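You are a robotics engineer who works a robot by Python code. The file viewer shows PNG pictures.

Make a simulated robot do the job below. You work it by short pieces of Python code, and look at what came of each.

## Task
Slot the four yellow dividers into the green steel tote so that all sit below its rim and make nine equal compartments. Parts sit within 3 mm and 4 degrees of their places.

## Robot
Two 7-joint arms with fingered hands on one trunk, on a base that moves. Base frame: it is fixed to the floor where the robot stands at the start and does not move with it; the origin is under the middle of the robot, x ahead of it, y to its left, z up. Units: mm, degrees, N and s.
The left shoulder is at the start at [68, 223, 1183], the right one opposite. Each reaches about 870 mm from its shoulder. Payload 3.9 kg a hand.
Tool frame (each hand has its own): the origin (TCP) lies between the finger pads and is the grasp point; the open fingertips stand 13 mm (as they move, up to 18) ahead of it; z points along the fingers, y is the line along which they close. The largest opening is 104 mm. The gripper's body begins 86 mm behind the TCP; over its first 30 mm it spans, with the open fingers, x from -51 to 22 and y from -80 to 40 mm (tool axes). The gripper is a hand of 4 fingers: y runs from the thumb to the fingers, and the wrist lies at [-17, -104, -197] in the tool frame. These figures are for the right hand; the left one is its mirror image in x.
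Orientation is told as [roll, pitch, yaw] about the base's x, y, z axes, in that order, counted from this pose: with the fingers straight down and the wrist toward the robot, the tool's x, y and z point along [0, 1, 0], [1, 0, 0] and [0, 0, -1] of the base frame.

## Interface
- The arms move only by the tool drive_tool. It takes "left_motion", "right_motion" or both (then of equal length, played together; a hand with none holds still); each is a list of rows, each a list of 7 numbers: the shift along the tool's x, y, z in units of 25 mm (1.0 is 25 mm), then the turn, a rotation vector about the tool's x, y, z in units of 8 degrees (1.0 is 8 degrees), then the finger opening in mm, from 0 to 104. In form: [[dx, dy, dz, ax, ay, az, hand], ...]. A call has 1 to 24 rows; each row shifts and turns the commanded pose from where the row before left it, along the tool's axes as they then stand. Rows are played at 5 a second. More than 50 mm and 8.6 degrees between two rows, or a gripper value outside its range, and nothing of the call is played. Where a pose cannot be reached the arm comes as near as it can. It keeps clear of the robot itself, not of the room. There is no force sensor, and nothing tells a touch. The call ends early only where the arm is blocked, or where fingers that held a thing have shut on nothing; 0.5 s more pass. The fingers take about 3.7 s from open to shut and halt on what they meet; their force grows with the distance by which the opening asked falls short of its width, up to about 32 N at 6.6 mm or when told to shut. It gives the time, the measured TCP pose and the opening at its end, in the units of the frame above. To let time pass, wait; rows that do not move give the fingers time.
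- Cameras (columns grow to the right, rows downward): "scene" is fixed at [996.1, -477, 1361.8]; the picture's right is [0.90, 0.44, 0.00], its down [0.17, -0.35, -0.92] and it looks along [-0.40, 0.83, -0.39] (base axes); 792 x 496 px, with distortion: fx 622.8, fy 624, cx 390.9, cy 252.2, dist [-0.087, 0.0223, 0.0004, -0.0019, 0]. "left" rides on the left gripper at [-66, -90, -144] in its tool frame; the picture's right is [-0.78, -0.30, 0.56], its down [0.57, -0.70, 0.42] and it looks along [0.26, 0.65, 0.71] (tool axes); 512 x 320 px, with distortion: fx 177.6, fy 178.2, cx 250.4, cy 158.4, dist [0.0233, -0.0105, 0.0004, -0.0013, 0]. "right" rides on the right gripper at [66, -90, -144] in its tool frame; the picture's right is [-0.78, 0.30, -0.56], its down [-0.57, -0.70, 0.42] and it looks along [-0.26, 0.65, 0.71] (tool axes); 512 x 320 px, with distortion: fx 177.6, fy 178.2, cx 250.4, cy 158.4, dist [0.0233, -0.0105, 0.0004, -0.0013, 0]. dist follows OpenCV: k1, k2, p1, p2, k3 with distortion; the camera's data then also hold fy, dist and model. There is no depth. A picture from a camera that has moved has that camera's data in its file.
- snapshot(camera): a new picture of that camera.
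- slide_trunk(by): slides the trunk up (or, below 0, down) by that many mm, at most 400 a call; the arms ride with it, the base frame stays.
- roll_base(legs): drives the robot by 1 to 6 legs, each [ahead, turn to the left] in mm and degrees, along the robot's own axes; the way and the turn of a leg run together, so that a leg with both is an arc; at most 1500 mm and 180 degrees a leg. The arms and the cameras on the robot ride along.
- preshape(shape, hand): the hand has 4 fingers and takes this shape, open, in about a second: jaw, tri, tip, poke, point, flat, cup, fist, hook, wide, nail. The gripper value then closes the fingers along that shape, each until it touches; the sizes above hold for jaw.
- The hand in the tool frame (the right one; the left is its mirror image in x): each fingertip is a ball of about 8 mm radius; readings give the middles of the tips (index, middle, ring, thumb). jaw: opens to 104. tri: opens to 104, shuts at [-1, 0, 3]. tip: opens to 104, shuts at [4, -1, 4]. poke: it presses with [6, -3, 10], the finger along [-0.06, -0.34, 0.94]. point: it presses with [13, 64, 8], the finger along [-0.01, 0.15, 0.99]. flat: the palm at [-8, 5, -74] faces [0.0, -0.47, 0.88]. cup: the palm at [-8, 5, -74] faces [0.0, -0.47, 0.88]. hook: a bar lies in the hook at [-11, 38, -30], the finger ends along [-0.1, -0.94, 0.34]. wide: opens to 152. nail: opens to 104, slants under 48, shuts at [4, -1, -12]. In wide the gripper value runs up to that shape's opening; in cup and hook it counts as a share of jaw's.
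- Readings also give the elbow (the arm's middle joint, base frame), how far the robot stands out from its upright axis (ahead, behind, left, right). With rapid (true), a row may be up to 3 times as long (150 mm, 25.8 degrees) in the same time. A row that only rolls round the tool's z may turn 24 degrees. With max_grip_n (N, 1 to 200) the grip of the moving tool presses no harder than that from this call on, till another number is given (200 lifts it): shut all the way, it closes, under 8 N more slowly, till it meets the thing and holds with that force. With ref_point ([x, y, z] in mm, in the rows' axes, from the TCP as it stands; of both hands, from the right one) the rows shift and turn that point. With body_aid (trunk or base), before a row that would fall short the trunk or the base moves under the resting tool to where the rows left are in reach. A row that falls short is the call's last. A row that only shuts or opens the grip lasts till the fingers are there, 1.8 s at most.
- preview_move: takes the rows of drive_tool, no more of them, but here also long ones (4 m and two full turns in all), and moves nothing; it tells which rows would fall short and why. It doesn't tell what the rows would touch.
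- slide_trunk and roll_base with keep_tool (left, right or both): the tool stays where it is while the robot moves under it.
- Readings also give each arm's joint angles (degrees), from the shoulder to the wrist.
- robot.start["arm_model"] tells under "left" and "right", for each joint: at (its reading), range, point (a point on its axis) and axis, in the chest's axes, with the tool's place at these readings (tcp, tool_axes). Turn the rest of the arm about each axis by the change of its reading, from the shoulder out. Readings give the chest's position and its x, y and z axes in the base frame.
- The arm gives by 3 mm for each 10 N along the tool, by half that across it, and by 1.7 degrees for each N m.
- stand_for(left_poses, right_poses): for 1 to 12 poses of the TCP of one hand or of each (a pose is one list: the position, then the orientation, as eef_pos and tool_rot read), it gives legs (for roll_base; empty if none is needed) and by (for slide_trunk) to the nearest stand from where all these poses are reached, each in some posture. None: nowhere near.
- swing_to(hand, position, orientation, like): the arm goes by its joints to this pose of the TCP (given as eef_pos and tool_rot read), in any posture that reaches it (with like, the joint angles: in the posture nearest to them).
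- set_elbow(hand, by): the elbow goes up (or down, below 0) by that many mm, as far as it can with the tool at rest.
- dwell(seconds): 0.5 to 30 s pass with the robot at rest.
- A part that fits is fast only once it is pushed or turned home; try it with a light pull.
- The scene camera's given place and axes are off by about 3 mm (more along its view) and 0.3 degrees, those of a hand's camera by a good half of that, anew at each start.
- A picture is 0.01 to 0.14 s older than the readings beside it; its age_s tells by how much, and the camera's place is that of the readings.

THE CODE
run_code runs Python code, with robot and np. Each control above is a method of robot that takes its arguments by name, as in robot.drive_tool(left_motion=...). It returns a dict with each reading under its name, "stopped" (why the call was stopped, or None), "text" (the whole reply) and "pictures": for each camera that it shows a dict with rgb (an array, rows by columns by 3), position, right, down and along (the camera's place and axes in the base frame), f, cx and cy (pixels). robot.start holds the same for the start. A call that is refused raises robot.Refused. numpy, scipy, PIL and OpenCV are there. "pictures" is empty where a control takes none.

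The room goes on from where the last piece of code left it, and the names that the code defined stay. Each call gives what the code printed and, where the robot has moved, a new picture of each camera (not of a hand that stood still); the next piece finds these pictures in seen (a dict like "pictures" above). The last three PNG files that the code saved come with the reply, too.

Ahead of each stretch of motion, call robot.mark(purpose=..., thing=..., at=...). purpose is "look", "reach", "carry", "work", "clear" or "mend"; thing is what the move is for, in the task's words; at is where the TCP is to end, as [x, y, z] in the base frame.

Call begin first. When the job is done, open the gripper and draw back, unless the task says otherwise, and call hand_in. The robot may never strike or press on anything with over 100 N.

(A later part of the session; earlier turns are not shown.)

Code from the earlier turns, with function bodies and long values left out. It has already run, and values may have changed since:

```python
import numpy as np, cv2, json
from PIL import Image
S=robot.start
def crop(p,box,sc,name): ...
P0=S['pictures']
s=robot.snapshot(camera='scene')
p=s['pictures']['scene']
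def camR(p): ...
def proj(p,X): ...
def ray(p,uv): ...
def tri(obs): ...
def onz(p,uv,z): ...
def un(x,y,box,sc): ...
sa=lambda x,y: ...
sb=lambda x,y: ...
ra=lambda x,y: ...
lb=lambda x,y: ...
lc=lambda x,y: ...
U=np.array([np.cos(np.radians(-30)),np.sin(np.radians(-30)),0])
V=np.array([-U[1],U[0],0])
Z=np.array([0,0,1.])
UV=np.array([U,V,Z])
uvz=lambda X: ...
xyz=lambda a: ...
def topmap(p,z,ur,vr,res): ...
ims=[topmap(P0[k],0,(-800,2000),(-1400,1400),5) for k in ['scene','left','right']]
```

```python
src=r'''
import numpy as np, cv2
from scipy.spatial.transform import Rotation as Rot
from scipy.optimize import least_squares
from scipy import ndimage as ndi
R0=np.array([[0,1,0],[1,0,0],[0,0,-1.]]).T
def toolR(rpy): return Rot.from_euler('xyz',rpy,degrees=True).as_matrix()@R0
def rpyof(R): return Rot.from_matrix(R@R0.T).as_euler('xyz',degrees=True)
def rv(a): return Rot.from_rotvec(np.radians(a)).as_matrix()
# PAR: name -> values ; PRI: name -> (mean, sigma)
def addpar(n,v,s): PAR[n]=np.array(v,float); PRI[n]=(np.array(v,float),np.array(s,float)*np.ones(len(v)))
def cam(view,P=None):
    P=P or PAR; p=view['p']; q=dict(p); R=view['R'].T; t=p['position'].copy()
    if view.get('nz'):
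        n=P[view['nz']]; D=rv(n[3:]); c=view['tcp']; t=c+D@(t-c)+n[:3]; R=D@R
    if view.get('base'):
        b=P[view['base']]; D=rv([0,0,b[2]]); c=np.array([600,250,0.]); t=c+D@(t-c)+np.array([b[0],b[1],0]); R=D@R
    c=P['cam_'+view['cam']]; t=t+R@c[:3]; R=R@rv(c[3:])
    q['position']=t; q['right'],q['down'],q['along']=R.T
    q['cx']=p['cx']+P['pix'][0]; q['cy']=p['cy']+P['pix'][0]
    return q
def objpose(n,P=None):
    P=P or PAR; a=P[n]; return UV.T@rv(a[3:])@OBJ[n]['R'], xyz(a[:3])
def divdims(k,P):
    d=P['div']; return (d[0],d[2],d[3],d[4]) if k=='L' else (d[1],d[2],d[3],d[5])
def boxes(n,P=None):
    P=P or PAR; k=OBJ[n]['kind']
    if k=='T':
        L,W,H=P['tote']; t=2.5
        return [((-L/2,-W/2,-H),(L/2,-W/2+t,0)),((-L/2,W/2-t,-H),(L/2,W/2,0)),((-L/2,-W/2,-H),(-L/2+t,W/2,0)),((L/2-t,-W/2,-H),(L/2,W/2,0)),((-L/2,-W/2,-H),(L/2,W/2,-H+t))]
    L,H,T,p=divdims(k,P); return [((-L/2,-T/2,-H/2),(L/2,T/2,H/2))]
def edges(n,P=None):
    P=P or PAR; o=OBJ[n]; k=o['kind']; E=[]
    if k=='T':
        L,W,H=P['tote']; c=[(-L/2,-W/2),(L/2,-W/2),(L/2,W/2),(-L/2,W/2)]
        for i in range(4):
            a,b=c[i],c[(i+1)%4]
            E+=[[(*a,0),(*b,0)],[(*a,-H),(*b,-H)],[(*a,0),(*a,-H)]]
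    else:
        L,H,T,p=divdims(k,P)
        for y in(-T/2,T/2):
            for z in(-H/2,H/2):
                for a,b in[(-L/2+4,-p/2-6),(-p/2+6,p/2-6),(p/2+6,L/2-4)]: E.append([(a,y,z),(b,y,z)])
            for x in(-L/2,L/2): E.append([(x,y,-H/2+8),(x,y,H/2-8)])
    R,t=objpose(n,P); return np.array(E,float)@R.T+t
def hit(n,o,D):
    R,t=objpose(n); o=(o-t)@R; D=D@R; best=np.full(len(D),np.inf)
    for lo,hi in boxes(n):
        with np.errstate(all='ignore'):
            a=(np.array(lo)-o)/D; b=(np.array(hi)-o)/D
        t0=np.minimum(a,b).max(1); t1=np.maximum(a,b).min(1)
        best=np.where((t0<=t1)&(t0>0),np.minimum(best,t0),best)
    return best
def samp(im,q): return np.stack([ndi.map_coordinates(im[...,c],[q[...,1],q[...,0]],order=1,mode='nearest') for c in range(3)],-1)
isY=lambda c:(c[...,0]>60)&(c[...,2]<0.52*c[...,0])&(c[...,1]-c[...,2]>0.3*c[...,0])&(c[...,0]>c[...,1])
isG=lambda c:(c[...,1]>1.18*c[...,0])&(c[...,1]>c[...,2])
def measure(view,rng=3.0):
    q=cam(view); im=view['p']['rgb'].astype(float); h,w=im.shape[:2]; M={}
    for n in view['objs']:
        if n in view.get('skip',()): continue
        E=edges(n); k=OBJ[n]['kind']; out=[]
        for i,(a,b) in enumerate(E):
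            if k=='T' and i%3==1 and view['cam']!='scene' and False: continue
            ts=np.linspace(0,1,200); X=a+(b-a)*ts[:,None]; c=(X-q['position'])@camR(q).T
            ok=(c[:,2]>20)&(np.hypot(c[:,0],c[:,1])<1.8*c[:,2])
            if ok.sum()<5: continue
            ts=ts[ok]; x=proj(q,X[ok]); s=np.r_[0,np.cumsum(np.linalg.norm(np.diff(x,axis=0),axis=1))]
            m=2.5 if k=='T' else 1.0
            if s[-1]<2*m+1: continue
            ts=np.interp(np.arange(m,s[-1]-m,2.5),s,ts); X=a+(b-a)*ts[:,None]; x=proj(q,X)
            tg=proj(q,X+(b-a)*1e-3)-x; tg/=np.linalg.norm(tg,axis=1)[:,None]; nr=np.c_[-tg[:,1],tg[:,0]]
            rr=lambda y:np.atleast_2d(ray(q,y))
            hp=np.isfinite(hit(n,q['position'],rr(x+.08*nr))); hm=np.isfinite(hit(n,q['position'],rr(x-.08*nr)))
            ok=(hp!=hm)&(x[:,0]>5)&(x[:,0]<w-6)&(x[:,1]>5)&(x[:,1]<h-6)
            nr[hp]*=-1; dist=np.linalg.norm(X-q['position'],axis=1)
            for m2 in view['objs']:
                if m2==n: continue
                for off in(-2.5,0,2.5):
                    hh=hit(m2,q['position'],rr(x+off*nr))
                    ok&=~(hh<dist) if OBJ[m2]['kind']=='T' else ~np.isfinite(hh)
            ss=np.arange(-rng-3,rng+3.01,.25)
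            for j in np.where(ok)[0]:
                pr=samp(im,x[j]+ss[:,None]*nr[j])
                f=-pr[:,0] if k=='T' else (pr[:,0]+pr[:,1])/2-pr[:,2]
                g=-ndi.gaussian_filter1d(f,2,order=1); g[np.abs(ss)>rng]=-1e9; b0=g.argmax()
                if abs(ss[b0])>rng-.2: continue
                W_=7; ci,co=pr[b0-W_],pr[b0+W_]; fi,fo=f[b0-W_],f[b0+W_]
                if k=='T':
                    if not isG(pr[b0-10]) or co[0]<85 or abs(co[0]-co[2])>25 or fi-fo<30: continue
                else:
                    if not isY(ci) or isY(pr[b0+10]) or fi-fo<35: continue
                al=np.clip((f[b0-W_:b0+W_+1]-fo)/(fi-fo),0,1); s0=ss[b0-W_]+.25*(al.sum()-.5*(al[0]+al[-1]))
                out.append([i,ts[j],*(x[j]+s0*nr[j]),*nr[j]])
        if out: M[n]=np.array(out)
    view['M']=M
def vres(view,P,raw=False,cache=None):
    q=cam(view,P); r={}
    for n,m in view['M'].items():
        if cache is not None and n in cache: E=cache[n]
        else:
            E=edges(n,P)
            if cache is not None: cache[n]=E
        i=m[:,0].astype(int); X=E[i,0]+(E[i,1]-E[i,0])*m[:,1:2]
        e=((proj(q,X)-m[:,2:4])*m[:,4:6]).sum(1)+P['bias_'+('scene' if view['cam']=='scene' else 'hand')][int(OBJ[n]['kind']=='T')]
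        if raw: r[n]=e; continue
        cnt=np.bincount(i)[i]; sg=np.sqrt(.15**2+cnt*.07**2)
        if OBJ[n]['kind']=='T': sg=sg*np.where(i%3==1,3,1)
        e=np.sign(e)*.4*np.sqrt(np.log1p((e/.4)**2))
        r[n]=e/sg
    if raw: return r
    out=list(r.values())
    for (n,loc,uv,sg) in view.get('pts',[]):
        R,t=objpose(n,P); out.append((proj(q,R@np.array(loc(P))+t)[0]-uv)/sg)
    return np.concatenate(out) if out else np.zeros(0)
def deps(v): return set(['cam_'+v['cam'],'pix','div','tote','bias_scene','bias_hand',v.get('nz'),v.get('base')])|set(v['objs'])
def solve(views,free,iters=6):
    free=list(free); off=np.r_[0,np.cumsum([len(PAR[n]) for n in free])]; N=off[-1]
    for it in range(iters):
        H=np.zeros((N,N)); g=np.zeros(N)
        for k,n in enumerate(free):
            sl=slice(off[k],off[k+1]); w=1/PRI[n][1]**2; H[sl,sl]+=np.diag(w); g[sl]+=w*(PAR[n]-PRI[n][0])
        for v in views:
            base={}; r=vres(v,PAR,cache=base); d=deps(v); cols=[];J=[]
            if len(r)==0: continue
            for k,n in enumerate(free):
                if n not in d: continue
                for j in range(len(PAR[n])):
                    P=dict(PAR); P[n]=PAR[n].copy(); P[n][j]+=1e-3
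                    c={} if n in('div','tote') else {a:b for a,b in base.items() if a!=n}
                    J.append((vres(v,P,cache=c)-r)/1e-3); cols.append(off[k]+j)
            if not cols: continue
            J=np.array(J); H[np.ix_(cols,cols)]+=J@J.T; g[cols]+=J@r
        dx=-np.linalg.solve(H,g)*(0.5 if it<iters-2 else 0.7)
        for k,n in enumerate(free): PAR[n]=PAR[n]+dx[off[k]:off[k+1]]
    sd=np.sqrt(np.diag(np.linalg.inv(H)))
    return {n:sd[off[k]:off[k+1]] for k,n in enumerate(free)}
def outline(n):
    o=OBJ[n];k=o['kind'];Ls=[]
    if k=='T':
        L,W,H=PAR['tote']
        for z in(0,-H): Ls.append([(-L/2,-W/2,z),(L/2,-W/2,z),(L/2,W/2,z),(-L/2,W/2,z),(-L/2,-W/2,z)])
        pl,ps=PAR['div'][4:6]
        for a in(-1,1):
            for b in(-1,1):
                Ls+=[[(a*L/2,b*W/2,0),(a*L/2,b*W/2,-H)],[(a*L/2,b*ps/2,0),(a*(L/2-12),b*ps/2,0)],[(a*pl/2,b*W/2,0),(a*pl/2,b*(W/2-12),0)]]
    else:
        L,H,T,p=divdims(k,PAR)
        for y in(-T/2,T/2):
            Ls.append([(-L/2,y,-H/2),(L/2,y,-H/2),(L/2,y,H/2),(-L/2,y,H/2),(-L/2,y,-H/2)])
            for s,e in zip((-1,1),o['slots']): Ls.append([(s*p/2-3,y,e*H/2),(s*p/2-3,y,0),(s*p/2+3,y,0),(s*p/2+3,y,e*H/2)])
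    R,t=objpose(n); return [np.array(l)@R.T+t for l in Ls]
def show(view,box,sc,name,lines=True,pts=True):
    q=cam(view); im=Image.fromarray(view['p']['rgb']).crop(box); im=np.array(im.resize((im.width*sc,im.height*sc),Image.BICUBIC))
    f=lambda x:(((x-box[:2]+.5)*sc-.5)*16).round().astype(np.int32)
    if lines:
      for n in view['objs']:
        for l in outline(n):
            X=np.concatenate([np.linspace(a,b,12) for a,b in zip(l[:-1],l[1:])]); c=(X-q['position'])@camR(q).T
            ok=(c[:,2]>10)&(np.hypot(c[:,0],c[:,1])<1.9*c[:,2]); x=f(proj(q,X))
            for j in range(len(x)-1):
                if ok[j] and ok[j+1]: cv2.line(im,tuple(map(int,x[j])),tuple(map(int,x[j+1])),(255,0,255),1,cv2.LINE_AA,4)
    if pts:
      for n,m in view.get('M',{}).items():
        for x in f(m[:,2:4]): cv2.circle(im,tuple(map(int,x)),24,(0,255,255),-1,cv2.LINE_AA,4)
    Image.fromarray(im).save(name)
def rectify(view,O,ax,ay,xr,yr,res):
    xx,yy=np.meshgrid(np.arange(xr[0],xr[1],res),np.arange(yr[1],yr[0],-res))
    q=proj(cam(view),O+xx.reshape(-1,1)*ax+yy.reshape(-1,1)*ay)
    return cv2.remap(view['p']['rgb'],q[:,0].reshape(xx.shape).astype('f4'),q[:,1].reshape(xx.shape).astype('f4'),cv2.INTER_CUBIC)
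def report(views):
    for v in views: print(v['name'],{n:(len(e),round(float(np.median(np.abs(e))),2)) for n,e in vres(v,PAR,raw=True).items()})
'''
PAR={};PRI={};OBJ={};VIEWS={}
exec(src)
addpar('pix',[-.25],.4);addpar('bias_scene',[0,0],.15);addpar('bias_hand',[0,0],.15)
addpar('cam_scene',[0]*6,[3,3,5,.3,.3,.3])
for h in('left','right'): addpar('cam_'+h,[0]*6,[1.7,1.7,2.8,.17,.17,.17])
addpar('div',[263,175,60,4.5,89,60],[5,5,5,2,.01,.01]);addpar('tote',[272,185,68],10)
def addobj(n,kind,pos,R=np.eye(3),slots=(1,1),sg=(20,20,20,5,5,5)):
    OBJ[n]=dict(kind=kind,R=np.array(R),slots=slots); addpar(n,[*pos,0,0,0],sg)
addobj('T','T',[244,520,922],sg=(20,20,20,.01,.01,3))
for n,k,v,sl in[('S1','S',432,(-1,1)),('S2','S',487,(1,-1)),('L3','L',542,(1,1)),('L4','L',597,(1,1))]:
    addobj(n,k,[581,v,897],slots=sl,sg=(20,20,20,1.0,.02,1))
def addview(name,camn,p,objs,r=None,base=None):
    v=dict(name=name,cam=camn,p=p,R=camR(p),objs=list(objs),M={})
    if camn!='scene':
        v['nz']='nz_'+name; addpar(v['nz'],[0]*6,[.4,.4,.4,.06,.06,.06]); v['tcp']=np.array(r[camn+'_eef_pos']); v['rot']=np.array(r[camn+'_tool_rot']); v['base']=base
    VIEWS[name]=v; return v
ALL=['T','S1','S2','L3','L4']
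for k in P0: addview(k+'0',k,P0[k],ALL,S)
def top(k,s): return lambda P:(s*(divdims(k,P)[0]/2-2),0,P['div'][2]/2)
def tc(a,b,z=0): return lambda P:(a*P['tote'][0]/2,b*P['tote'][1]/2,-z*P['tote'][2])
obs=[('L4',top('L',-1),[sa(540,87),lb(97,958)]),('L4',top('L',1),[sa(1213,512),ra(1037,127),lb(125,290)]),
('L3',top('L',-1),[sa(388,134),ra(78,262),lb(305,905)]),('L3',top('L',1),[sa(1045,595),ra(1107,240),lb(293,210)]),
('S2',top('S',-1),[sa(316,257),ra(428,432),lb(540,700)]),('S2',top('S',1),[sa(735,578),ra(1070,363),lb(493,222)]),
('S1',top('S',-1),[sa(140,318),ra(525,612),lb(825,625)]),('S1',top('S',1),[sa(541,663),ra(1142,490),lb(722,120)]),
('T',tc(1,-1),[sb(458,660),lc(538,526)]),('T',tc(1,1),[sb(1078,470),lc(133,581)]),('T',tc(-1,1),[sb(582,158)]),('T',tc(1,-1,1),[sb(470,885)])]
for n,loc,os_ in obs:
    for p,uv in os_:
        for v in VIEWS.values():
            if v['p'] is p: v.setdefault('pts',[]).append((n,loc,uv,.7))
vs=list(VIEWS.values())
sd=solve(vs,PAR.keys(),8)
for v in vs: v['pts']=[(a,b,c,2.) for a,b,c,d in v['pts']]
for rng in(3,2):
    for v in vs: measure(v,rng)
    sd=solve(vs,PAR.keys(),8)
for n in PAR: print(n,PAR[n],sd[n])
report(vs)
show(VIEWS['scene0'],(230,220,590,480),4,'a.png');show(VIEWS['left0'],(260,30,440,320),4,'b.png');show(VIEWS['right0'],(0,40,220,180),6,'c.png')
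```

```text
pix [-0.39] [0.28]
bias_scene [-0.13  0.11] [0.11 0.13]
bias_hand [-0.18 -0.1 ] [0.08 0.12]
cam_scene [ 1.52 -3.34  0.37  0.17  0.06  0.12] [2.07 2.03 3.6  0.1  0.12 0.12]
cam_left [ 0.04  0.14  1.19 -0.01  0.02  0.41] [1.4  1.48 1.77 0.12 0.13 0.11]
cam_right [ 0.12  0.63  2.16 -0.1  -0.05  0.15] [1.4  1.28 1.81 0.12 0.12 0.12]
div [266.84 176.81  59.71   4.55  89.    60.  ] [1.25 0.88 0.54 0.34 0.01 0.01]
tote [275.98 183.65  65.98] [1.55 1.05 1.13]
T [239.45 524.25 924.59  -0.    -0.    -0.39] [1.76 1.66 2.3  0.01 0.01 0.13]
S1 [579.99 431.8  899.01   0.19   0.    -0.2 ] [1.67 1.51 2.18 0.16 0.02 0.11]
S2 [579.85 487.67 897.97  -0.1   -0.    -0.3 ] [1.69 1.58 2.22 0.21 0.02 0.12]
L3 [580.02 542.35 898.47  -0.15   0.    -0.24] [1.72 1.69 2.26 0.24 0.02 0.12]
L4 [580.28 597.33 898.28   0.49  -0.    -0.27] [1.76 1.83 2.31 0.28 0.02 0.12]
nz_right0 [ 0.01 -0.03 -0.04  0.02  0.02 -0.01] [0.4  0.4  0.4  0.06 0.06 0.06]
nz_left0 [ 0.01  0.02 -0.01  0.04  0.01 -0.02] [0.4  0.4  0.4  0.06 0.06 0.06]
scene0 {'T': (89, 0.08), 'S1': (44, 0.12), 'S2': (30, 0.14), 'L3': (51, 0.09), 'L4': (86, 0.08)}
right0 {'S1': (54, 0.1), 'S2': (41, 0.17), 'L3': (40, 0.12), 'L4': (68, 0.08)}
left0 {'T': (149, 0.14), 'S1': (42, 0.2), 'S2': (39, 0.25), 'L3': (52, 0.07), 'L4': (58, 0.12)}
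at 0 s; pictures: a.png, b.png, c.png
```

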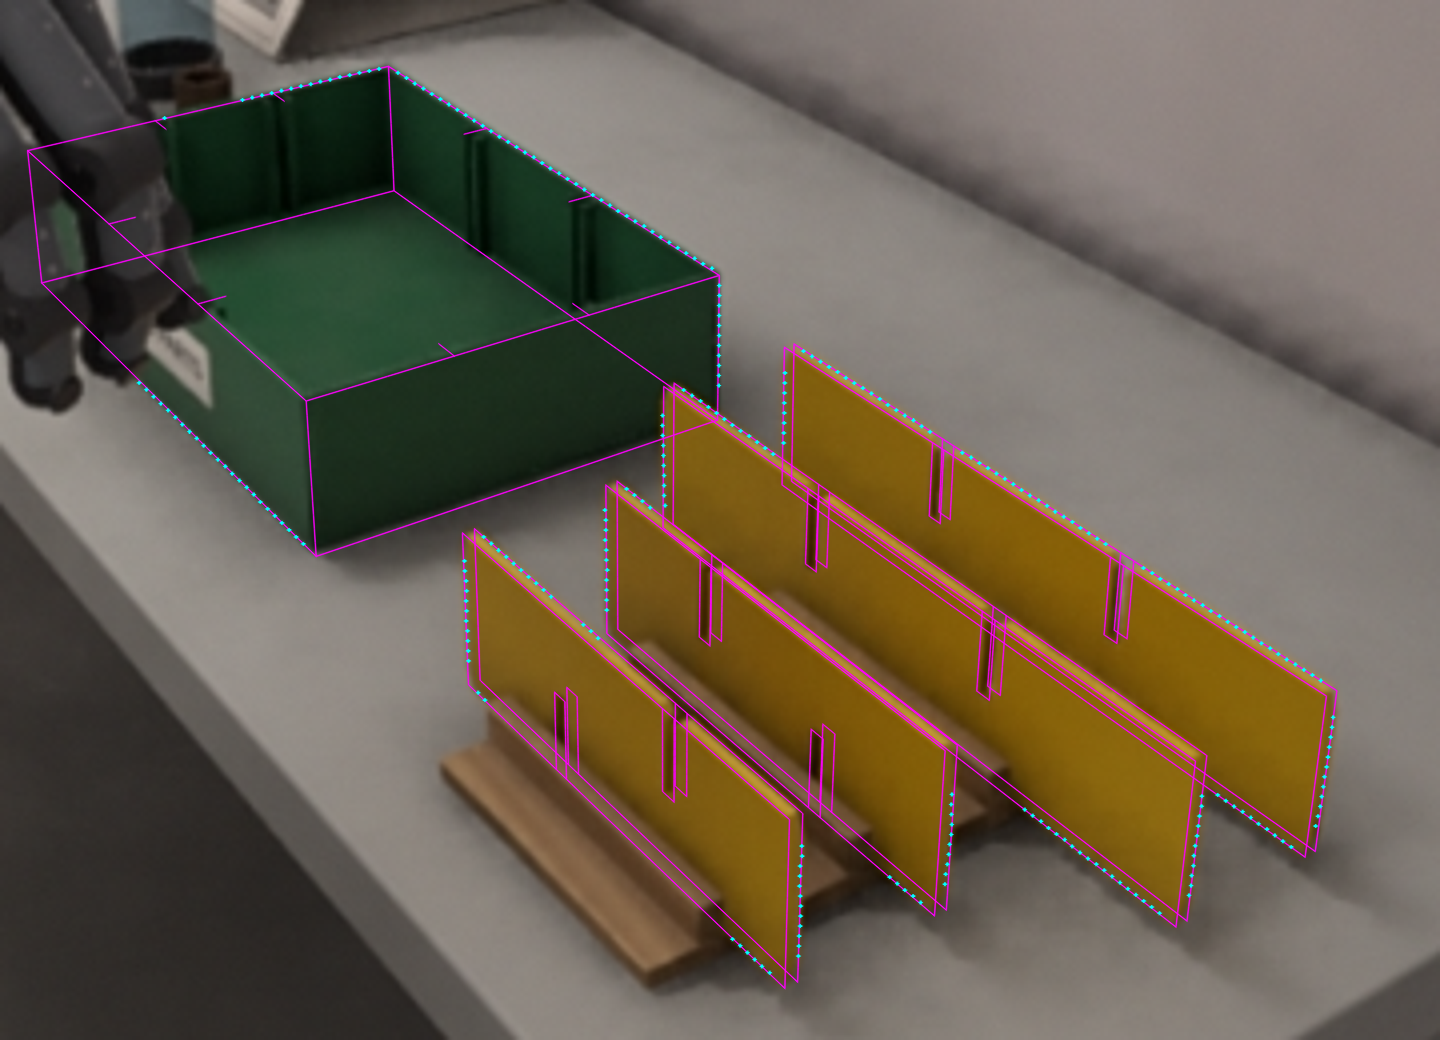

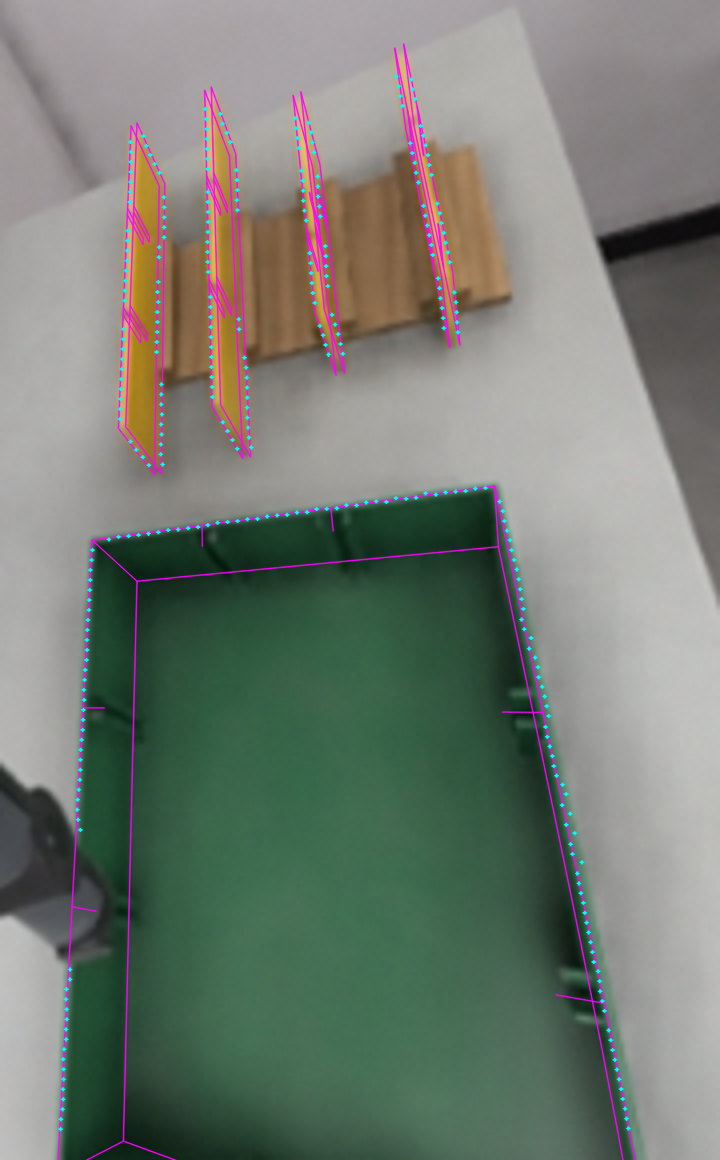

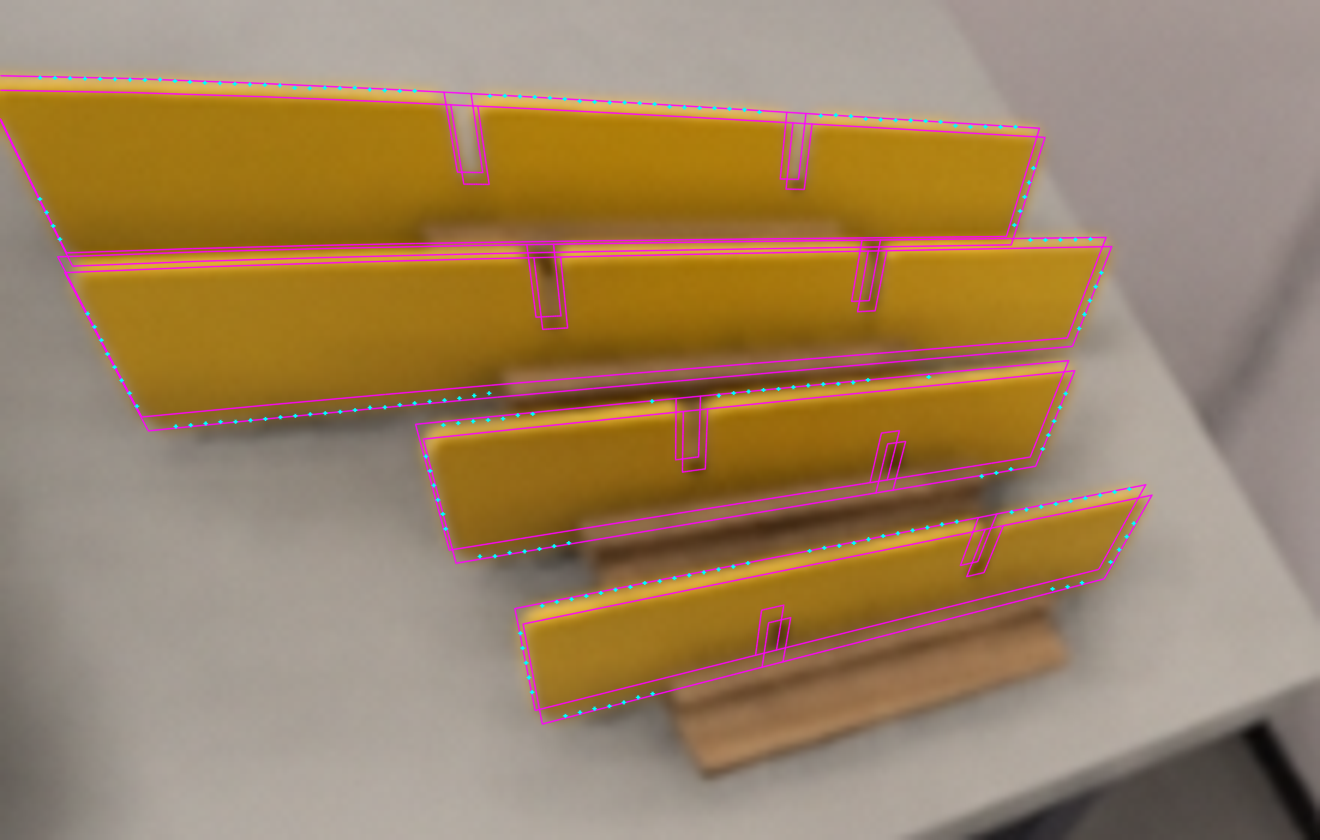

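```python
PAR['div'][4]=90;PRI['div'][0][4]=90
AM=S['arm_model']
def fk(h,q,pts=False):
    m=AM[h];R=np.eye(3);t=np.zeros(3);ps=[];ax=[]
    for i in range(7):
        a=np.array(m['axis'][i]);a=a/np.linalg.norm(a);p=np.array(m['point'][i])
        ps.append(R@p+t);ax.append(R@a)
        th=np.radians(q[i]-m['at'][i]);K=np.array([[0,-a[2],a[1]],[a[2],0,-a[0]],[-a[1],a[0],0]]);Ri=np.eye(3)+np.sin(th)*K+(1-np.cos(th))*K@K
        t=t+R@(p-Ri@p);R=R@Ri
    P=R@np.array(m['tcp'])+t;Rt=R@np.array(m['tool_axes']).T
    return (P,Rt,np.array(ps),np.array(ax)) if pts else (P,Rt)
def ik(h,q,P,R,n=40,gain=3.):
    q=np.array(q,float);rg=np.array(AM[h]['range']);mid=rg.mean(1);hw=(rg[:,1]-rg[:,0])/2
    for i in range(n):
        p,r,ps,ax=fk(h,q,True);e=np.r_[(P-p)/300,Rot.from_matrix(R@r.T).as_rotvec()]
        J=np.r_[np.cross(ax,p-ps).T/300,ax.T];Ji=J.T@np.linalg.inv(J@J.T+1e-3*np.eye(6))
        dq=np.degrees(Ji@e)+(np.eye(7)-np.linalg.pinv(J)@J)@(-gain*((q-mid)/hw)**5*5)
        dq*=min(1,15/np.abs(dq).max());q=np.clip(q+dq,rg[:,0],rg[:,1])
    return q,np.linalg.norm(e)*300,np.minimum(q-rg[:,0],rg[:,1]-q).min(),ps[3]
def plan(u0,v0,zc,qr=None):
    F=lambda u,v,z:np.array([v-v0,u0-u,z-zc])
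    seq={'right':[('pickL4',F(580,597,915),[0,0,0]),('upL4',F(580,597,1000),[0,0,0]),('putL',F(240,554,910),[0,0,0]),('pickS2',F(580,488,915),[0,0,0]),('mid',F(430,500,1000),[0,0,45]),('putS2',F(285,530,910),[0,0,90]),('mid',F(430,500,1000),[0,0,45]),('pickL3',F(580,542,915),[0,0,0]),('mid',F(500,530,1100),[45,0,0]),('hand',F(u0+18,520,1150),[90,0,0])],
     'left':[('pickS1',F(580,432,915),[0,0,0]),('up',F(580,432,1000),[0,0,0]),('mid',F(400,470,1000),[0,0,-45]),('putS1',F(195,530,910),[0,0,-90]),('mid',F(195,530,1050),[-45,0,-45]),('hand',F(u0-18,520,1150),[-90,0,0]),('mid',F(300,520,1100),[-45,0,0]),('putL',F(240,494,910),[0,0,0])]}
    for h in seq:
        q=S[h+'_joint angles'] if h=='left' or qr is None else qr
        for n,P,r in seq[h]:
            q,e,m,el=ik(h,q,P,toolR(r));print(h,n.ljust(7),q.round(0),'err %.1f marg %.0f'%(e,m),el.round(0))
for a in[(410,30,1181),(410,70,1181),(410,50,1300)]:
    print(a);plan(*a)
print(robot.stand_for(left_poses=[[*xyz([580,432,915]),0,0,60],[*xyz([195,524,910]),0,0,-30],[*xyz([240,494,910]),0,0,60]],right_poses=[[*xyz([580,597,915]),0,0,60],[*xyz([285,524,910]),0,0,150],[*xyz([240,554,910]),0,0,60]]))
```

```text
(410, 30, 1181)
right pickL4  [  75.   74.  -80.  108. -121.   56. -116.] err 0.0 marg 36 [ 268. -447.   40.]
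right upL4    [  87.   79.  -83.  109. -109.   59. -122.] err 0.0 marg 35 [ 253. -448.   86.]
right putL    [ 106.   13.  -99.   76. -109.   65.  -87.] err 0.0 marg 36 [ 367. -148.   80.]
right pickS2  [  81.   86.  -89.  132. -128.   59. -101.] err 0.0 marg 12 [ 223. -470.   75.]
right mid     [  91.   70.  -85.  117.  -95.   45. -153.] err 0.0 marg 19 [ 289. -418.   88.]
right putS2   [  66.   26.  -61.   73.  -88.   60. -172.] err 257.4 marg 0 [ 358. -271.  -84.]
right mid     [  86.   70.  -79.  117.  -97.   48. -154.] err 0.0 marg 18 [ 290. -422.   72.]
right pickL3  [  78.   80.  -84.  120. -124.   57. -109.] err 0.0 marg 24 [ 245. -460.   59.]
right mid     [  65.   97.  -61.  123.  -77.   28. -123.] err 0.0 marg 21 [ 165. -493.   75.]
right hand    [  15.   55.  -19.  122.  -84.   19. -124.] err 0.0 marg 22 [ 163. -450. -158.]
left pickS1  [-59. 147.  68. 135.  58. -69. 145.] err 385.2 marg 0 [235. 387. 162.]
left up      [-48. 147.  75. 132.  76. -65. 132.] err 326.0 marg 0 [213. 376. 194.]
left mid     [-49. 147.  53. 136.  66. -25.  67.] err 29.8 marg 0 [220. 383. 182.]
left putS1   [-66. 144.  57.  97. 157. -47. -83.] err 62.3 marg 0 [234. 408. 137.]
left mid     [-66. 136.  65.  85. 164. -66. -32.] err 81.4 marg 0 [204. 433. 135.]
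left hand    [-48. 139.  43. 137. 125.  39.  75.] err 0.0 marg 7 [196. 416. 170.]
left mid     [ -7. 143.  10. 140. 119.   3.  69.] err 0.0 marg 4 [116. 394. 230.]
left putL    [-18. 147.  18. 140. 164.  28.  -8.] err 256.8 marg 0 [151. 378. 231.]
(410, 70, 1181)
right pickL4  [  71.   78.  -76.  117. -124.   59. -113.] err 0.0 marg 27 [ 247. -462.   37.]
right upL4    [  84.   84.  -79.  118. -111.   62. -118.] err 0.0 marg 26 [ 231. -463.   85.]
right putL    [ 108.   14.  -99.   83. -109.   67.  -80.] err 0.0 marg 37 [ 363. -145.   93.]
right pickS2  [  80.   89.  -88.  140. -130.   61.  -97.] err 0.0 marg 4 [ 205. -478.   77.]
right mid     [  93.   73.  -86.  125.  -99.   46. -146.] err 0.0 marg 19 [ 277. -425.   98.]
right putS2   [  66.   31.  -66.   84.  -89.   57. -172.] err 215.8 marg 0 [ 356. -292.  -75.]
right mid     [  88.   73.  -80.  125. -100.   49. -147.] err 0.0 marg 19 [ 279. -430.   81.]
right pickL3  [  75.   84.  -82.  129. -127.   60. -105.] err 0.0 marg 15 [ 225. -472.   59.]
right mid     [  64.  104.  -61.  131.  -77.   26. -121.] err 0.0 marg 13 [ 131. -496.   92.]
right hand    [  10.   63.  -18.  130.  -86.   13. -119.] err 0.0 marg 14 [ 138. -473. -133.]
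left pickS1  [-57. 147.  69. 140.  60. -72. 150.] err 384.7 marg 0 [232. 385. 168.]
left up      [-44. 147.  77. 137.  79. -66. 137.] err 320.7 marg 0 [205. 373. 203.]
left mid     [-47. 147.  52. 143.  59. -27.  74.] err 7.2 marg 0 [215. 382. 188.]
left putS1   [-58. 145.  22. 104.   4.  42.  62.] err 0.0 marg 2 [224. 410. 146.]
left mid     [-46. 138.  15.  99.  17.  63. 117.] err 0.0 marg 9 [187. 430. 160.]
left hand    [-43. 134.  40. 144. 129.  39.  69.] err 15.1 marg 0 [173. 432. 168.]
left mid     [  8. 143.  -0. 144. 125.   4.  66.] err 58.3 marg 0 [ 77. 394. 235.]
left putL    [ -5. 147.  14. 144. 164.  30. -12.] err 339.2 marg 0 [113. 375. 244.]
(410, 50, 1300)
right pickL4  [  64.   66.  -84.  105. -139.   50. -105.] err 0.0 marg 25 [ 280. -436.  -15.]
right upL4    [  76.   74.  -87.  111. -126.   53. -109.] err 0.0 marg 33 [ 269. -446.   41.]
right putL    [  95.    4. -105.   69. -120.   60.  -78.] err 0.0 marg 27 [ 365. -122.    8.]
right pickS2  [  65.   75.  -91.  127. -150.   58.  -89.] err 0.0 marg 14 [ 252. -460.    5.]
right mid     [  92.   62. -102.  117. -118.   33. -133.] err 0.0 marg 27 [ 317. -390.   74.]
right putS2   [  58.   22.  -69.   67.  -88.   49. -172.] err 298.2 marg 0 [ 339. -262. -129.]
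right mid     [  89.   62.  -99.  117. -118.   35. -135.] err 0.0 marg 27 [ 315. -396.   63.]
right pickL3  [  64.   71.  -86.  116. -145.   54.  -97.] err 0.0 marg 19 [ 263. -451.   -6.]
right mid     [  60.   93.  -73.  125. -102.   16. -109.] err 0.0 marg 19 [ 179. -493.   49.]
right hand    [  51.   79.  -78.  119. -104.  -26.  -93.] err 0.0 marg 25 [ 214. -481.  -14.]
left pickS1  [-66. 147.  57. 138.  38. -79. 165.] err 496.5 marg 0 [244. 396. 138.]
left up      [-64. 147.  65. 138.  52. -74. 153.] err 415.1 marg 0 [242. 392. 148.]
left mid     [-65. 147.  42. 129.  12. -23. 108.] err 110.3 marg 0 [242. 400. 135.]
left putS1   [-66. 147.  22.  96.  30.  38.  37.] err 151.6 marg 0 [239. 409. 127.]
left mid     [-66. 147.  20.  91.  33.  61.  98.] err 50.4 marg 0 [239. 410. 126.]
left hand    [-66. 147.  41. 132. 117.  57.  69.] err 55.6 marg 0 [243. 401. 132.]
left mid     [-35. 147.  23. 138. 149.  18.  31.] err 0.0 marg 0 [191. 385. 204.]
left putL    [-66. 147.  53. 134. 164.  58. -66.] err 375.8 marg 0 [244. 397. 136.]
{'stopped': None, 'text': 'legs: [[300.0, 0.0], [0.0, 30.0]]\nby: 100.0', 'legs': [[300.0, 0.0], [0.0, 30.0]], 'by': 100.0, 'pictures': {}}
at 0 s; pictures: scene
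```

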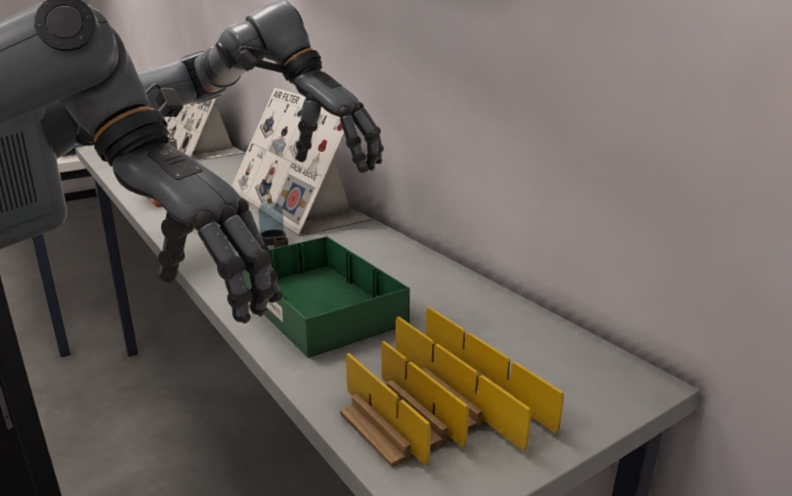

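```python
QN=np.array([55,55,-55,95,55,-55,50.])
def ik(h,q,P,R,n=60,gain=3.,qn=None):
    qn=QN if qn is None else qn
    q=np.array(q,float);rg=np.array(AM[h]['range']);mid=rg.mean(1);hw=(rg[:,1]-rg[:,0])/2
    for i in range(n):
        p,r,ps,ax=fk(h,q,True);e=np.r_[(P-p)/300,Rot.from_matrix(R@r.T).as_rotvec()]
        J=np.r_[np.cross(ax,p-ps).T/300,ax.T];Ji=J.T@np.linalg.inv(J@J.T+1e-3*np.eye(6))
        dq=np.degrees(Ji@e)+(np.eye(7)-np.linalg.pinv(J)@J)@(-gain*((q-mid)/hw)**7*5-0.2*(q-qn)*np.array([1,1,1,0,.3,.3,.1]))
        dq*=min(1,15/np.abs(dq).max());q=np.clip(q+dq,rg[:,0],rg[:,1])
    return q,np.linalg.norm(e)*300,np.minimum(q-rg[:,0],rg[:,1]-q).min(),ps[3]
def plan(u0,v0,zc):
    F=lambda u,v,z:np.array([v-v0,u0-u,z-zc])
    seq={'right':[('pickL4',F(580,597,915),[0,0,0]),('putL',F(240,554,910),[0,0,0]),('pickS2',F(565,488,915),[0,0,0]),('putS2',F(285,510,910),[0,0,90]),('pickL3',F(580,542,915),[0,0,0]),('mid',F(500,550,1100),[45,0,0]),('hand',F(u0+18,560,1130),[90,0,0])],
     'left':[('pickS1',F(595,432,915),[0,0,0]),('up',F(595,432,1030),[0,0,0]),('mid',F(400,470,1000),[0,0,-45]),('putS1',F(195,510,910),[0,0,-90]),('mid',F(280,530,1050),[-45,0,-45]),('hand',F(u0-18,560,1130),[-90,0,0]),('mid',F(300,520,1100),[-45,0,0]),('putL',F(240,494,910),[0,0,0])]}
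    for h in seq:
        for n,P,r in seq[h]:
            q,e,m,el=ik(h,QN,P,toolR(r));print(h,n.ljust(7),q.round(0),'err %.1f marg %.0f'%(e,m),el.round(0))
for a in[(410,0,1181),(410,-40,1181),(410,0,1290)]:
    print(a);plan(*a)
```

```text
(410, 0, 1181)
right pickL4  [ 48.  64. -59. 117.  38. -69.  69.] err 0.0 marg 27 [ 256. -446.  -65.]
right putL    [ 71.  11. -75.  86.  33. -87.  90.] err 0.0 marg 28 [ 360. -185.  -87.]
right pickS2  [ 40.  73. -60. 139.  30. -74.  81.] err 0.0 marg 5 [ 211. -476.  -53.]
right putS2   [ 62.  28. -61.  97.  79. -62. -18.] err 0.0 marg 47 [ 351. -284.  -96.]
right pickL3  [ 43.  71. -59. 129.  35. -70.  75.] err 0.0 marg 15 [ 227. -467.  -54.]
right mid     [ 48.  84. -42. 132.  71. -39.  85.] err 0.0 marg 12 [ 197. -489.   13.]
right hand    [ 25.  56. -34. 126.  46. -12. 106.] err 0.0 marg 18 [ 200. -445. -141.]
left pickS1  [ 73.  10. -82. 105.  36. -99. 107.] err 0.0 marg 16 [363. 181. -78.]
left up      [  91.   16.  -74.  110.   55. -101.  108.] err 0.0 marg 14 [379. 179.  20.]
left mid     [ 56.  59. -55. 135.  57. -69.  42.] err 0.0 marg 9 [289. 420. -51.]
left putS1   [ 43.  75. -45. 109. 112. -66. -56.] err 0.0 marg 35 [215. 478. -31.]
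left mid     [ 46.  67. -31. 101. 124. -69.   5.] err 0.0 marg 40 [246. 457. -47.]
left hand    [ 25.  56. -34. 126.  46. -12. 106.] err 0.0 marg 18 [ 200.  445. -140.]
left mid     [ 49.  97. -46. 139.  76. -30.  86.] err 0.0 marg 5 [155. 498.  58.]
left putL    [ 39.  76. -60. 138.  31. -71.  80.] err 0.0 marg 6 [202. 482. -46.]
(410, -40, 1181)
right pickL4  [ 51.  59. -59. 108.  40. -67.  64.] err 0.0 marg 36 [ 276. -426.  -70.]
right putL    [ 72.   8. -73.  77.  34. -82.  85.] err 0.0 marg 31 [ 359. -172.  -83.]
right pickS2  [ 43.  69. -60. 131.  33. -73.  77.] err 0.0 marg 13 [ 230. -464.  -59.]
right putS2   [ 65.  24. -59.  86.  83. -63. -25.] err 0.0 marg 47 [ 357. -263.  -90.]
right pickL3  [ 47.  66. -59. 120.  38. -69.  70.] err 0.0 marg 24 [ 248. -452.  -62.]
right mid     [ 50.  76. -42. 124.  73. -43.  79.] err 0.0 marg 20 [ 227. -474.   -8.]
right hand    [ 33.  57. -39. 118.  55.  -9. 101.] err 0.0 marg 26 [ 230. -439. -121.]
left pickS1  [ 72.  10. -80.  99.  34. -95. 101.] err 0.0 marg 20 [361. 182. -82.]
left up      [ 88.  15. -73. 104.  52. -99. 102.] err 0.0 marg 16 [379. 181.   8.]
left mid     [ 58.  56. -55. 128.  60. -68.  37.] err 0.0 marg 16 [300. 409. -50.]
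left putS1   [ 46.  68. -44.  99. 110. -71. -58.] err 0.0 marg 44 [244. 458. -49.]
left mid     [ 52.  60. -34.  90. 121. -73.   3.] err 0.0 marg 42 [276. 433. -51.]
left hand    [ 33.  57. -39. 118.  55.  -9. 101.] err 0.0 marg 26 [ 230.  439. -121.]
left mid     [ 48.  87. -43. 130.  77. -37.  80.] err 0.0 marg 14 [190. 492.  24.]
left putL    [ 42.  71. -60. 130.  34. -70.  76.] err 0.0 marg 14 [223. 469. -55.]
(410, 0, 1290)
right pickL4  [ 41.  57. -66. 106.  25. -59.  72.] err 0.0 marg 38 [ 249. -429. -113.]
right putL    [ 60.   5. -80.  74.  22. -77.  90.] err 0.0 marg 28 [ 329. -173. -145.]
right pickS2  [ 33.  66. -70. 127.  13. -66.  84.] err 0.0 marg 17 [ 205. -462. -104.]
right putS2   [ 55.  23. -67.  88.  74. -54. -25.] err 0.0 marg 46 [ 331. -270. -141.]
right pickL3  [ 36.  63. -67. 117.  20. -61.  78.] err 0.0 marg 27 [ 222. -452. -105.]
right mid     [ 37.  78. -51. 129.  50. -30.  90.] err 0.0 marg 15 [ 195. -487.  -36.]
right hand    [ 20.  53. -41. 119.  58.  -2.  85.] err 0.0 marg 25 [ 181. -435. -167.]
left pickS1  [ 57.   5. -87.  93.  18. -92. 103.] err 0.0 marg 23 [ 320.  180. -160.]
left up      [ 74.  11. -82. 106.  37. -99. 107.] err 0.0 marg 16 [364. 180. -73.]
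left mid     [ 46.  55. -65. 130.  39. -60.  42.] err 0.0 marg 14 [ 269.  418. -102.]
left putS1   [ 38.  67. -51. 101. 105. -59. -63.] err 0.0 marg 43 [222. 463. -79.]
left mid     [ 40.  62. -38.  97. 120. -63.  -5.] err 0.0 marg 44 [241. 449. -83.]
left hand    [ 20.  53. -41. 119.  58.  -2.  85.] err 0.0 marg 25 [ 181.  435. -167.]
left mid     [ 35.  87. -53. 135.  46. -24.  95.] err 0.0 marg 9 [165. 500.  -2.]
left putL    [ 32.  67. -69. 125.  14. -63.  83.] err 0.0 marg 19 [199. 467. -99.]
at 0 s; pictures: none, as the robot has not moved
```

```python
q=cam(VIEWS['right0'])
for n,uv,z in[('leg foot',(282,282),0),('top corner',(388,279),860),('top edge',(382,319),860),('top corner',(388,279),750),('bin',(212,262),0),('bin rim',(262,293),350)]:
    print(n,uvz(onz(q,uv,z)))
q=cam(VIEWS['left0'])
for uv in[(478,297),(511,281)]:
    for z in (100,250): print('base',onz(q,uv,z))
crop(P0['right'],(150,150,512,320),4,'a.png')
print(xyz([410,-45,0]))
```

```text
leg foot [1256.36 -541.64    0.  ]
top corner [1108.77 -332.37  860.  ]
top edge [ 949.13 -331.24  860.  ]
top corner [1295.2  -501.25  750.  ]
bin [880.59 -69.79   0.  ]
bin rim [ 898.39 -259.03  350.  ]
base [215.2  102.51 100.  ]
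base [239.98 126.08 250.  ]
base [219.52 -19.37 100.  ]
base [243.74  19.95 250.  ]
[ 332.57 -243.97    0.  ]
at 0 s; pictures: a.png
```

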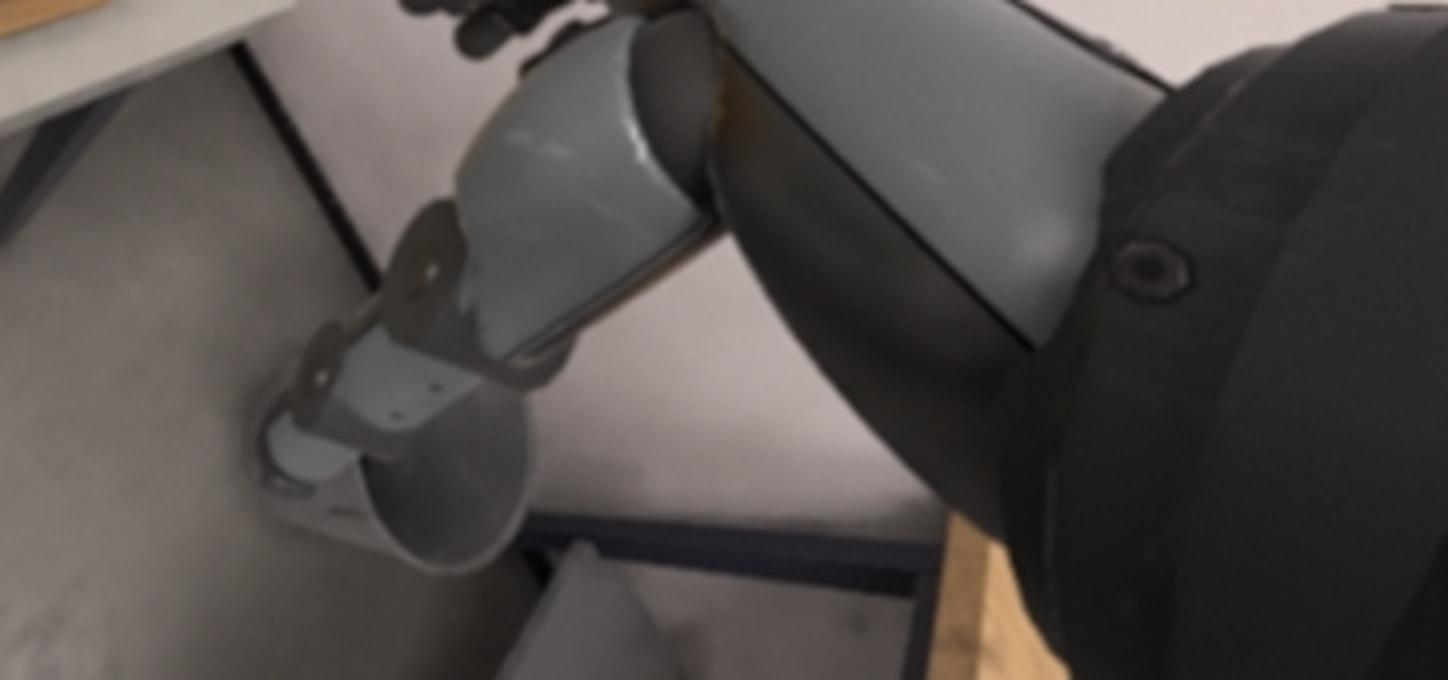

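```python
robot.mark(purpose='reach',thing='long yellow divider',at=xyz([478,577,1105]).tolist())
r=robot.roll_base(legs=[[0,-35.2],[411,0],[0,94.7]])
print(r['text'])
```

```text
t: 8.3
left_eef_pos: [312.0, 371.3, 1117.2]
left_tool_rot: [0.0, 0.0, 57.1]
left_grip_width: 103.5
left_shape: jaw
left_fingertips: [[-12.4, 59.3, 3.2], [11.0, 59.8, 3.3], [35.4, 59.5, -0.7], [-0.3, -59.5, 1.4]]
left_joint angles: [-6.2, 92.5, 25.1, 129.9, 80.7, -74.4, 41.0]
left_elbow: [-42.3, 115.7, 1203.3]
right_eef_pos: [729.3, 242.7, 1104.7]
right_tool_rot: [0.0, 0.0, 57.1]
right_grip_width: 103.5
right_shape: jaw
right_fingertips: [[12.0, 58.9, 3.4], [-11.3, 59.4, 3.7], [-34.2, 60.7, 0.4], [0.4, -60.3, 0.7]]
right_joint angles: [77.9, 52.1, -48.7, 91.4, -118.7, 87.4, -129.9]
right_elbow: [830.3, -152.5, 1210.3]
trunk travel left (down, up): [-636.0, 304.0]
robot x, y, heading: [337.9, -235.5, 57.0]
stands out: [691.0, 240.0, 581.0, 445.0]
chest position: [338.1, -234.6, 1183.0]
chest axes: [[0.5435, 0.8394, -0.0002], [-0.8394, 0.5435, 0.0003], [0.0004, 0.0, 1.0]]
at 8 s; pictures: scene, right, left
```

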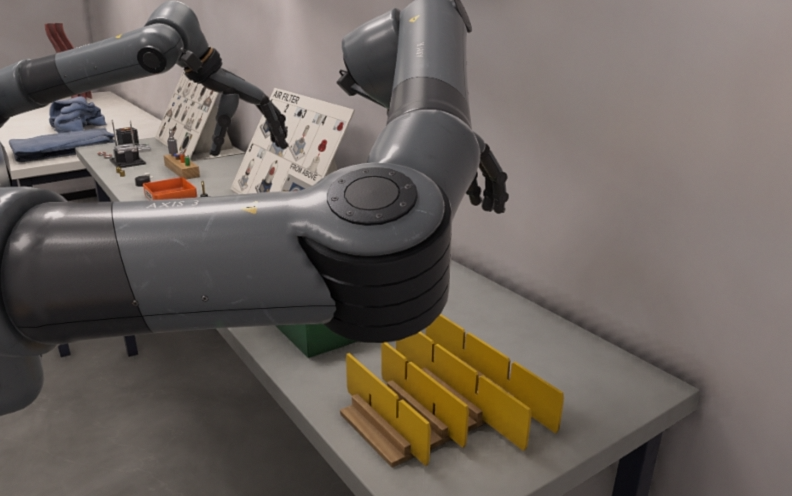

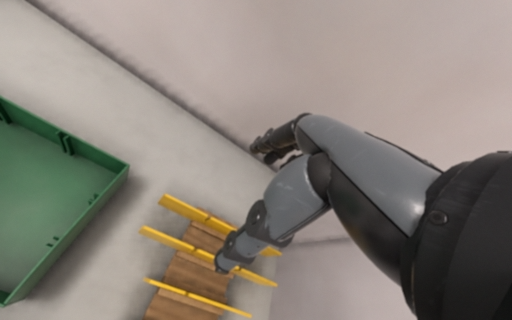

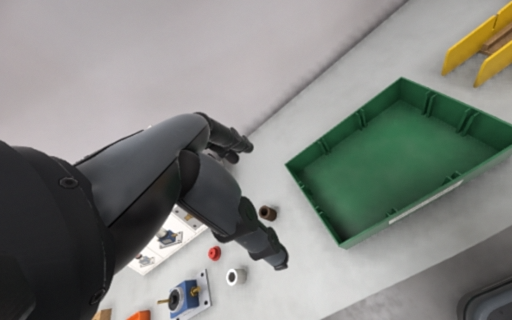

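```python
addpar('base0',[0,0,0],[1,1,.1])
VIEWS['left0']['base']='base0';VIEWS['right0']['base']='base0'
LAST=r
for k in('left','right'): addview(k+'1',k,seen[k],ALL,r)
vs=list(VIEWS.values())
for v in vs: v['pts']=[]
for rng in(4,3,2):
    for v in vs: measure(v,rng)
    sd=solve(vs,PAR.keys(),8)
for n in PAR: print(n,PAR[n],sd[n])
report(vs)
show(VIEWS['left1'],(270,0,512,260),4,'a.png');show(VIEWS['right1'],(0,80,300,320),4,'b.png')
R,t=objpose('T')
rows=[]
for vn in('left0','left1','right1'):
    row=[]
    for c in[(-132,-30),(-132,30),(132,-30),(132,30),(-45,87),(45,87),(-45,-87),(45,-87)]:
        im=rectify(VIEWS[vn],t+R@np.array([*c,-3]),R[:,0],R[:,1],(-18,18),(-18,18),.2)
        im=np.clip(im.astype(float)*1.8,0,255).astype('u1');im[90,::4]=255;im[::4,90]=255;im[:,0]=0;im[0]=0;row.append(im)
    rows.append(np.hstack(row))
Image.fromarray(np.vstack(rows)).save('c.png')
```

```text
pix [-0.7] [0.2]
bias_scene [-0.17 -0.01] [0.09 0.11]
bias_hand [-0.17 -0.08] [0.05 0.11]
cam_scene [ 1.23 -4.11 -0.12  0.04  0.05  0.09] [1.87 1.95 3.56 0.09 0.1  0.1 ]
cam_left [-0.1  -0.33  0.67  0.02 -0.03  0.35] [1.14 1.07 1.37 0.1  0.1  0.09]
cam_right [ 0.16  1.26  4.18 -0.16 -0.07  0.15] [1.21 0.99 1.42 0.09 0.09 0.09]
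div [266.68 176.37  59.8    4.78  90.    60.  ] [1.12 0.78 0.37 0.15 0.01 0.01]
tote [274.76 184.81  65.26] [1.19 0.83 0.95]
T [241.09 523.17 923.04  -0.     0.    -0.23] [0.94 1.13 2.04 0.01 0.01 0.11]
S1 [580.94 431.31 897.97   0.27   0.    -0.11] [1.46 1.04 2.06 0.13 0.02 0.11]
S2 [580.68 487.17 896.96   0.1    0.    -0.13] [1.47 1.11 2.07 0.12 0.02 0.1 ]
L3 [580.65 542.18 897.08   0.21   0.01  -0.16] [1.49 1.21 2.08 0.14 0.02 0.1 ]
L4 [580.83 597.27 896.79   0.59  -0.01  -0.16] [1.52 1.35 2.1  0.17 0.02 0.1 ]
nz_right0 [ 0.17  0.43  0.26  0.08 -0.02  0.07] [0.37 0.37 0.37 0.05 0.05 0.05]
nz_left0 [-0.17 -0.45  0.16  0.07  0.05 -0.06] [0.37 0.36 0.36 0.05 0.05 0.05]
base0 [-0.03 -0.09  0.15] [0.82 0.82 0.06]
nz_left1 [-0.27  0.42 -0.15  0.03 -0.04  0.05] [0.37 0.37 0.36 0.06 0.05 0.05]
nz_right1 [ 0.32 -0.38 -0.33 -0.08 -0.02 -0.09] [0.37 0.37 0.37 0.06 0.06 0.05]
scene0 {'T': (89, 0.08), 'S1': (44, 0.11), 'S2': (30, 0.14), 'L3': (51, 0.09), 'L4': (85, 0.09)}
right0 {'S1': (54, 0.1), 'S2': (40, 0.16), 'L3': (39, 0.11), 'L4': (69, 0.08)}
left0 {'T': (151, 0.23), 'S1': (42, 0.16), 'S2': (39, 0.28), 'L3': (53, 0.09), 'L4': (58, 0.1)}
left1 {'T': (141, 0.1), 'L3': (32, 0.07), 'L4': (51, 0.09)}
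right1 {'T': (60, 0.21), 'S2': (96, 0.09), 'L3': (88, 0.1), 'L4': (65, 0.15)}
at 8 s; pictures: a.png, b.png, c.png
```

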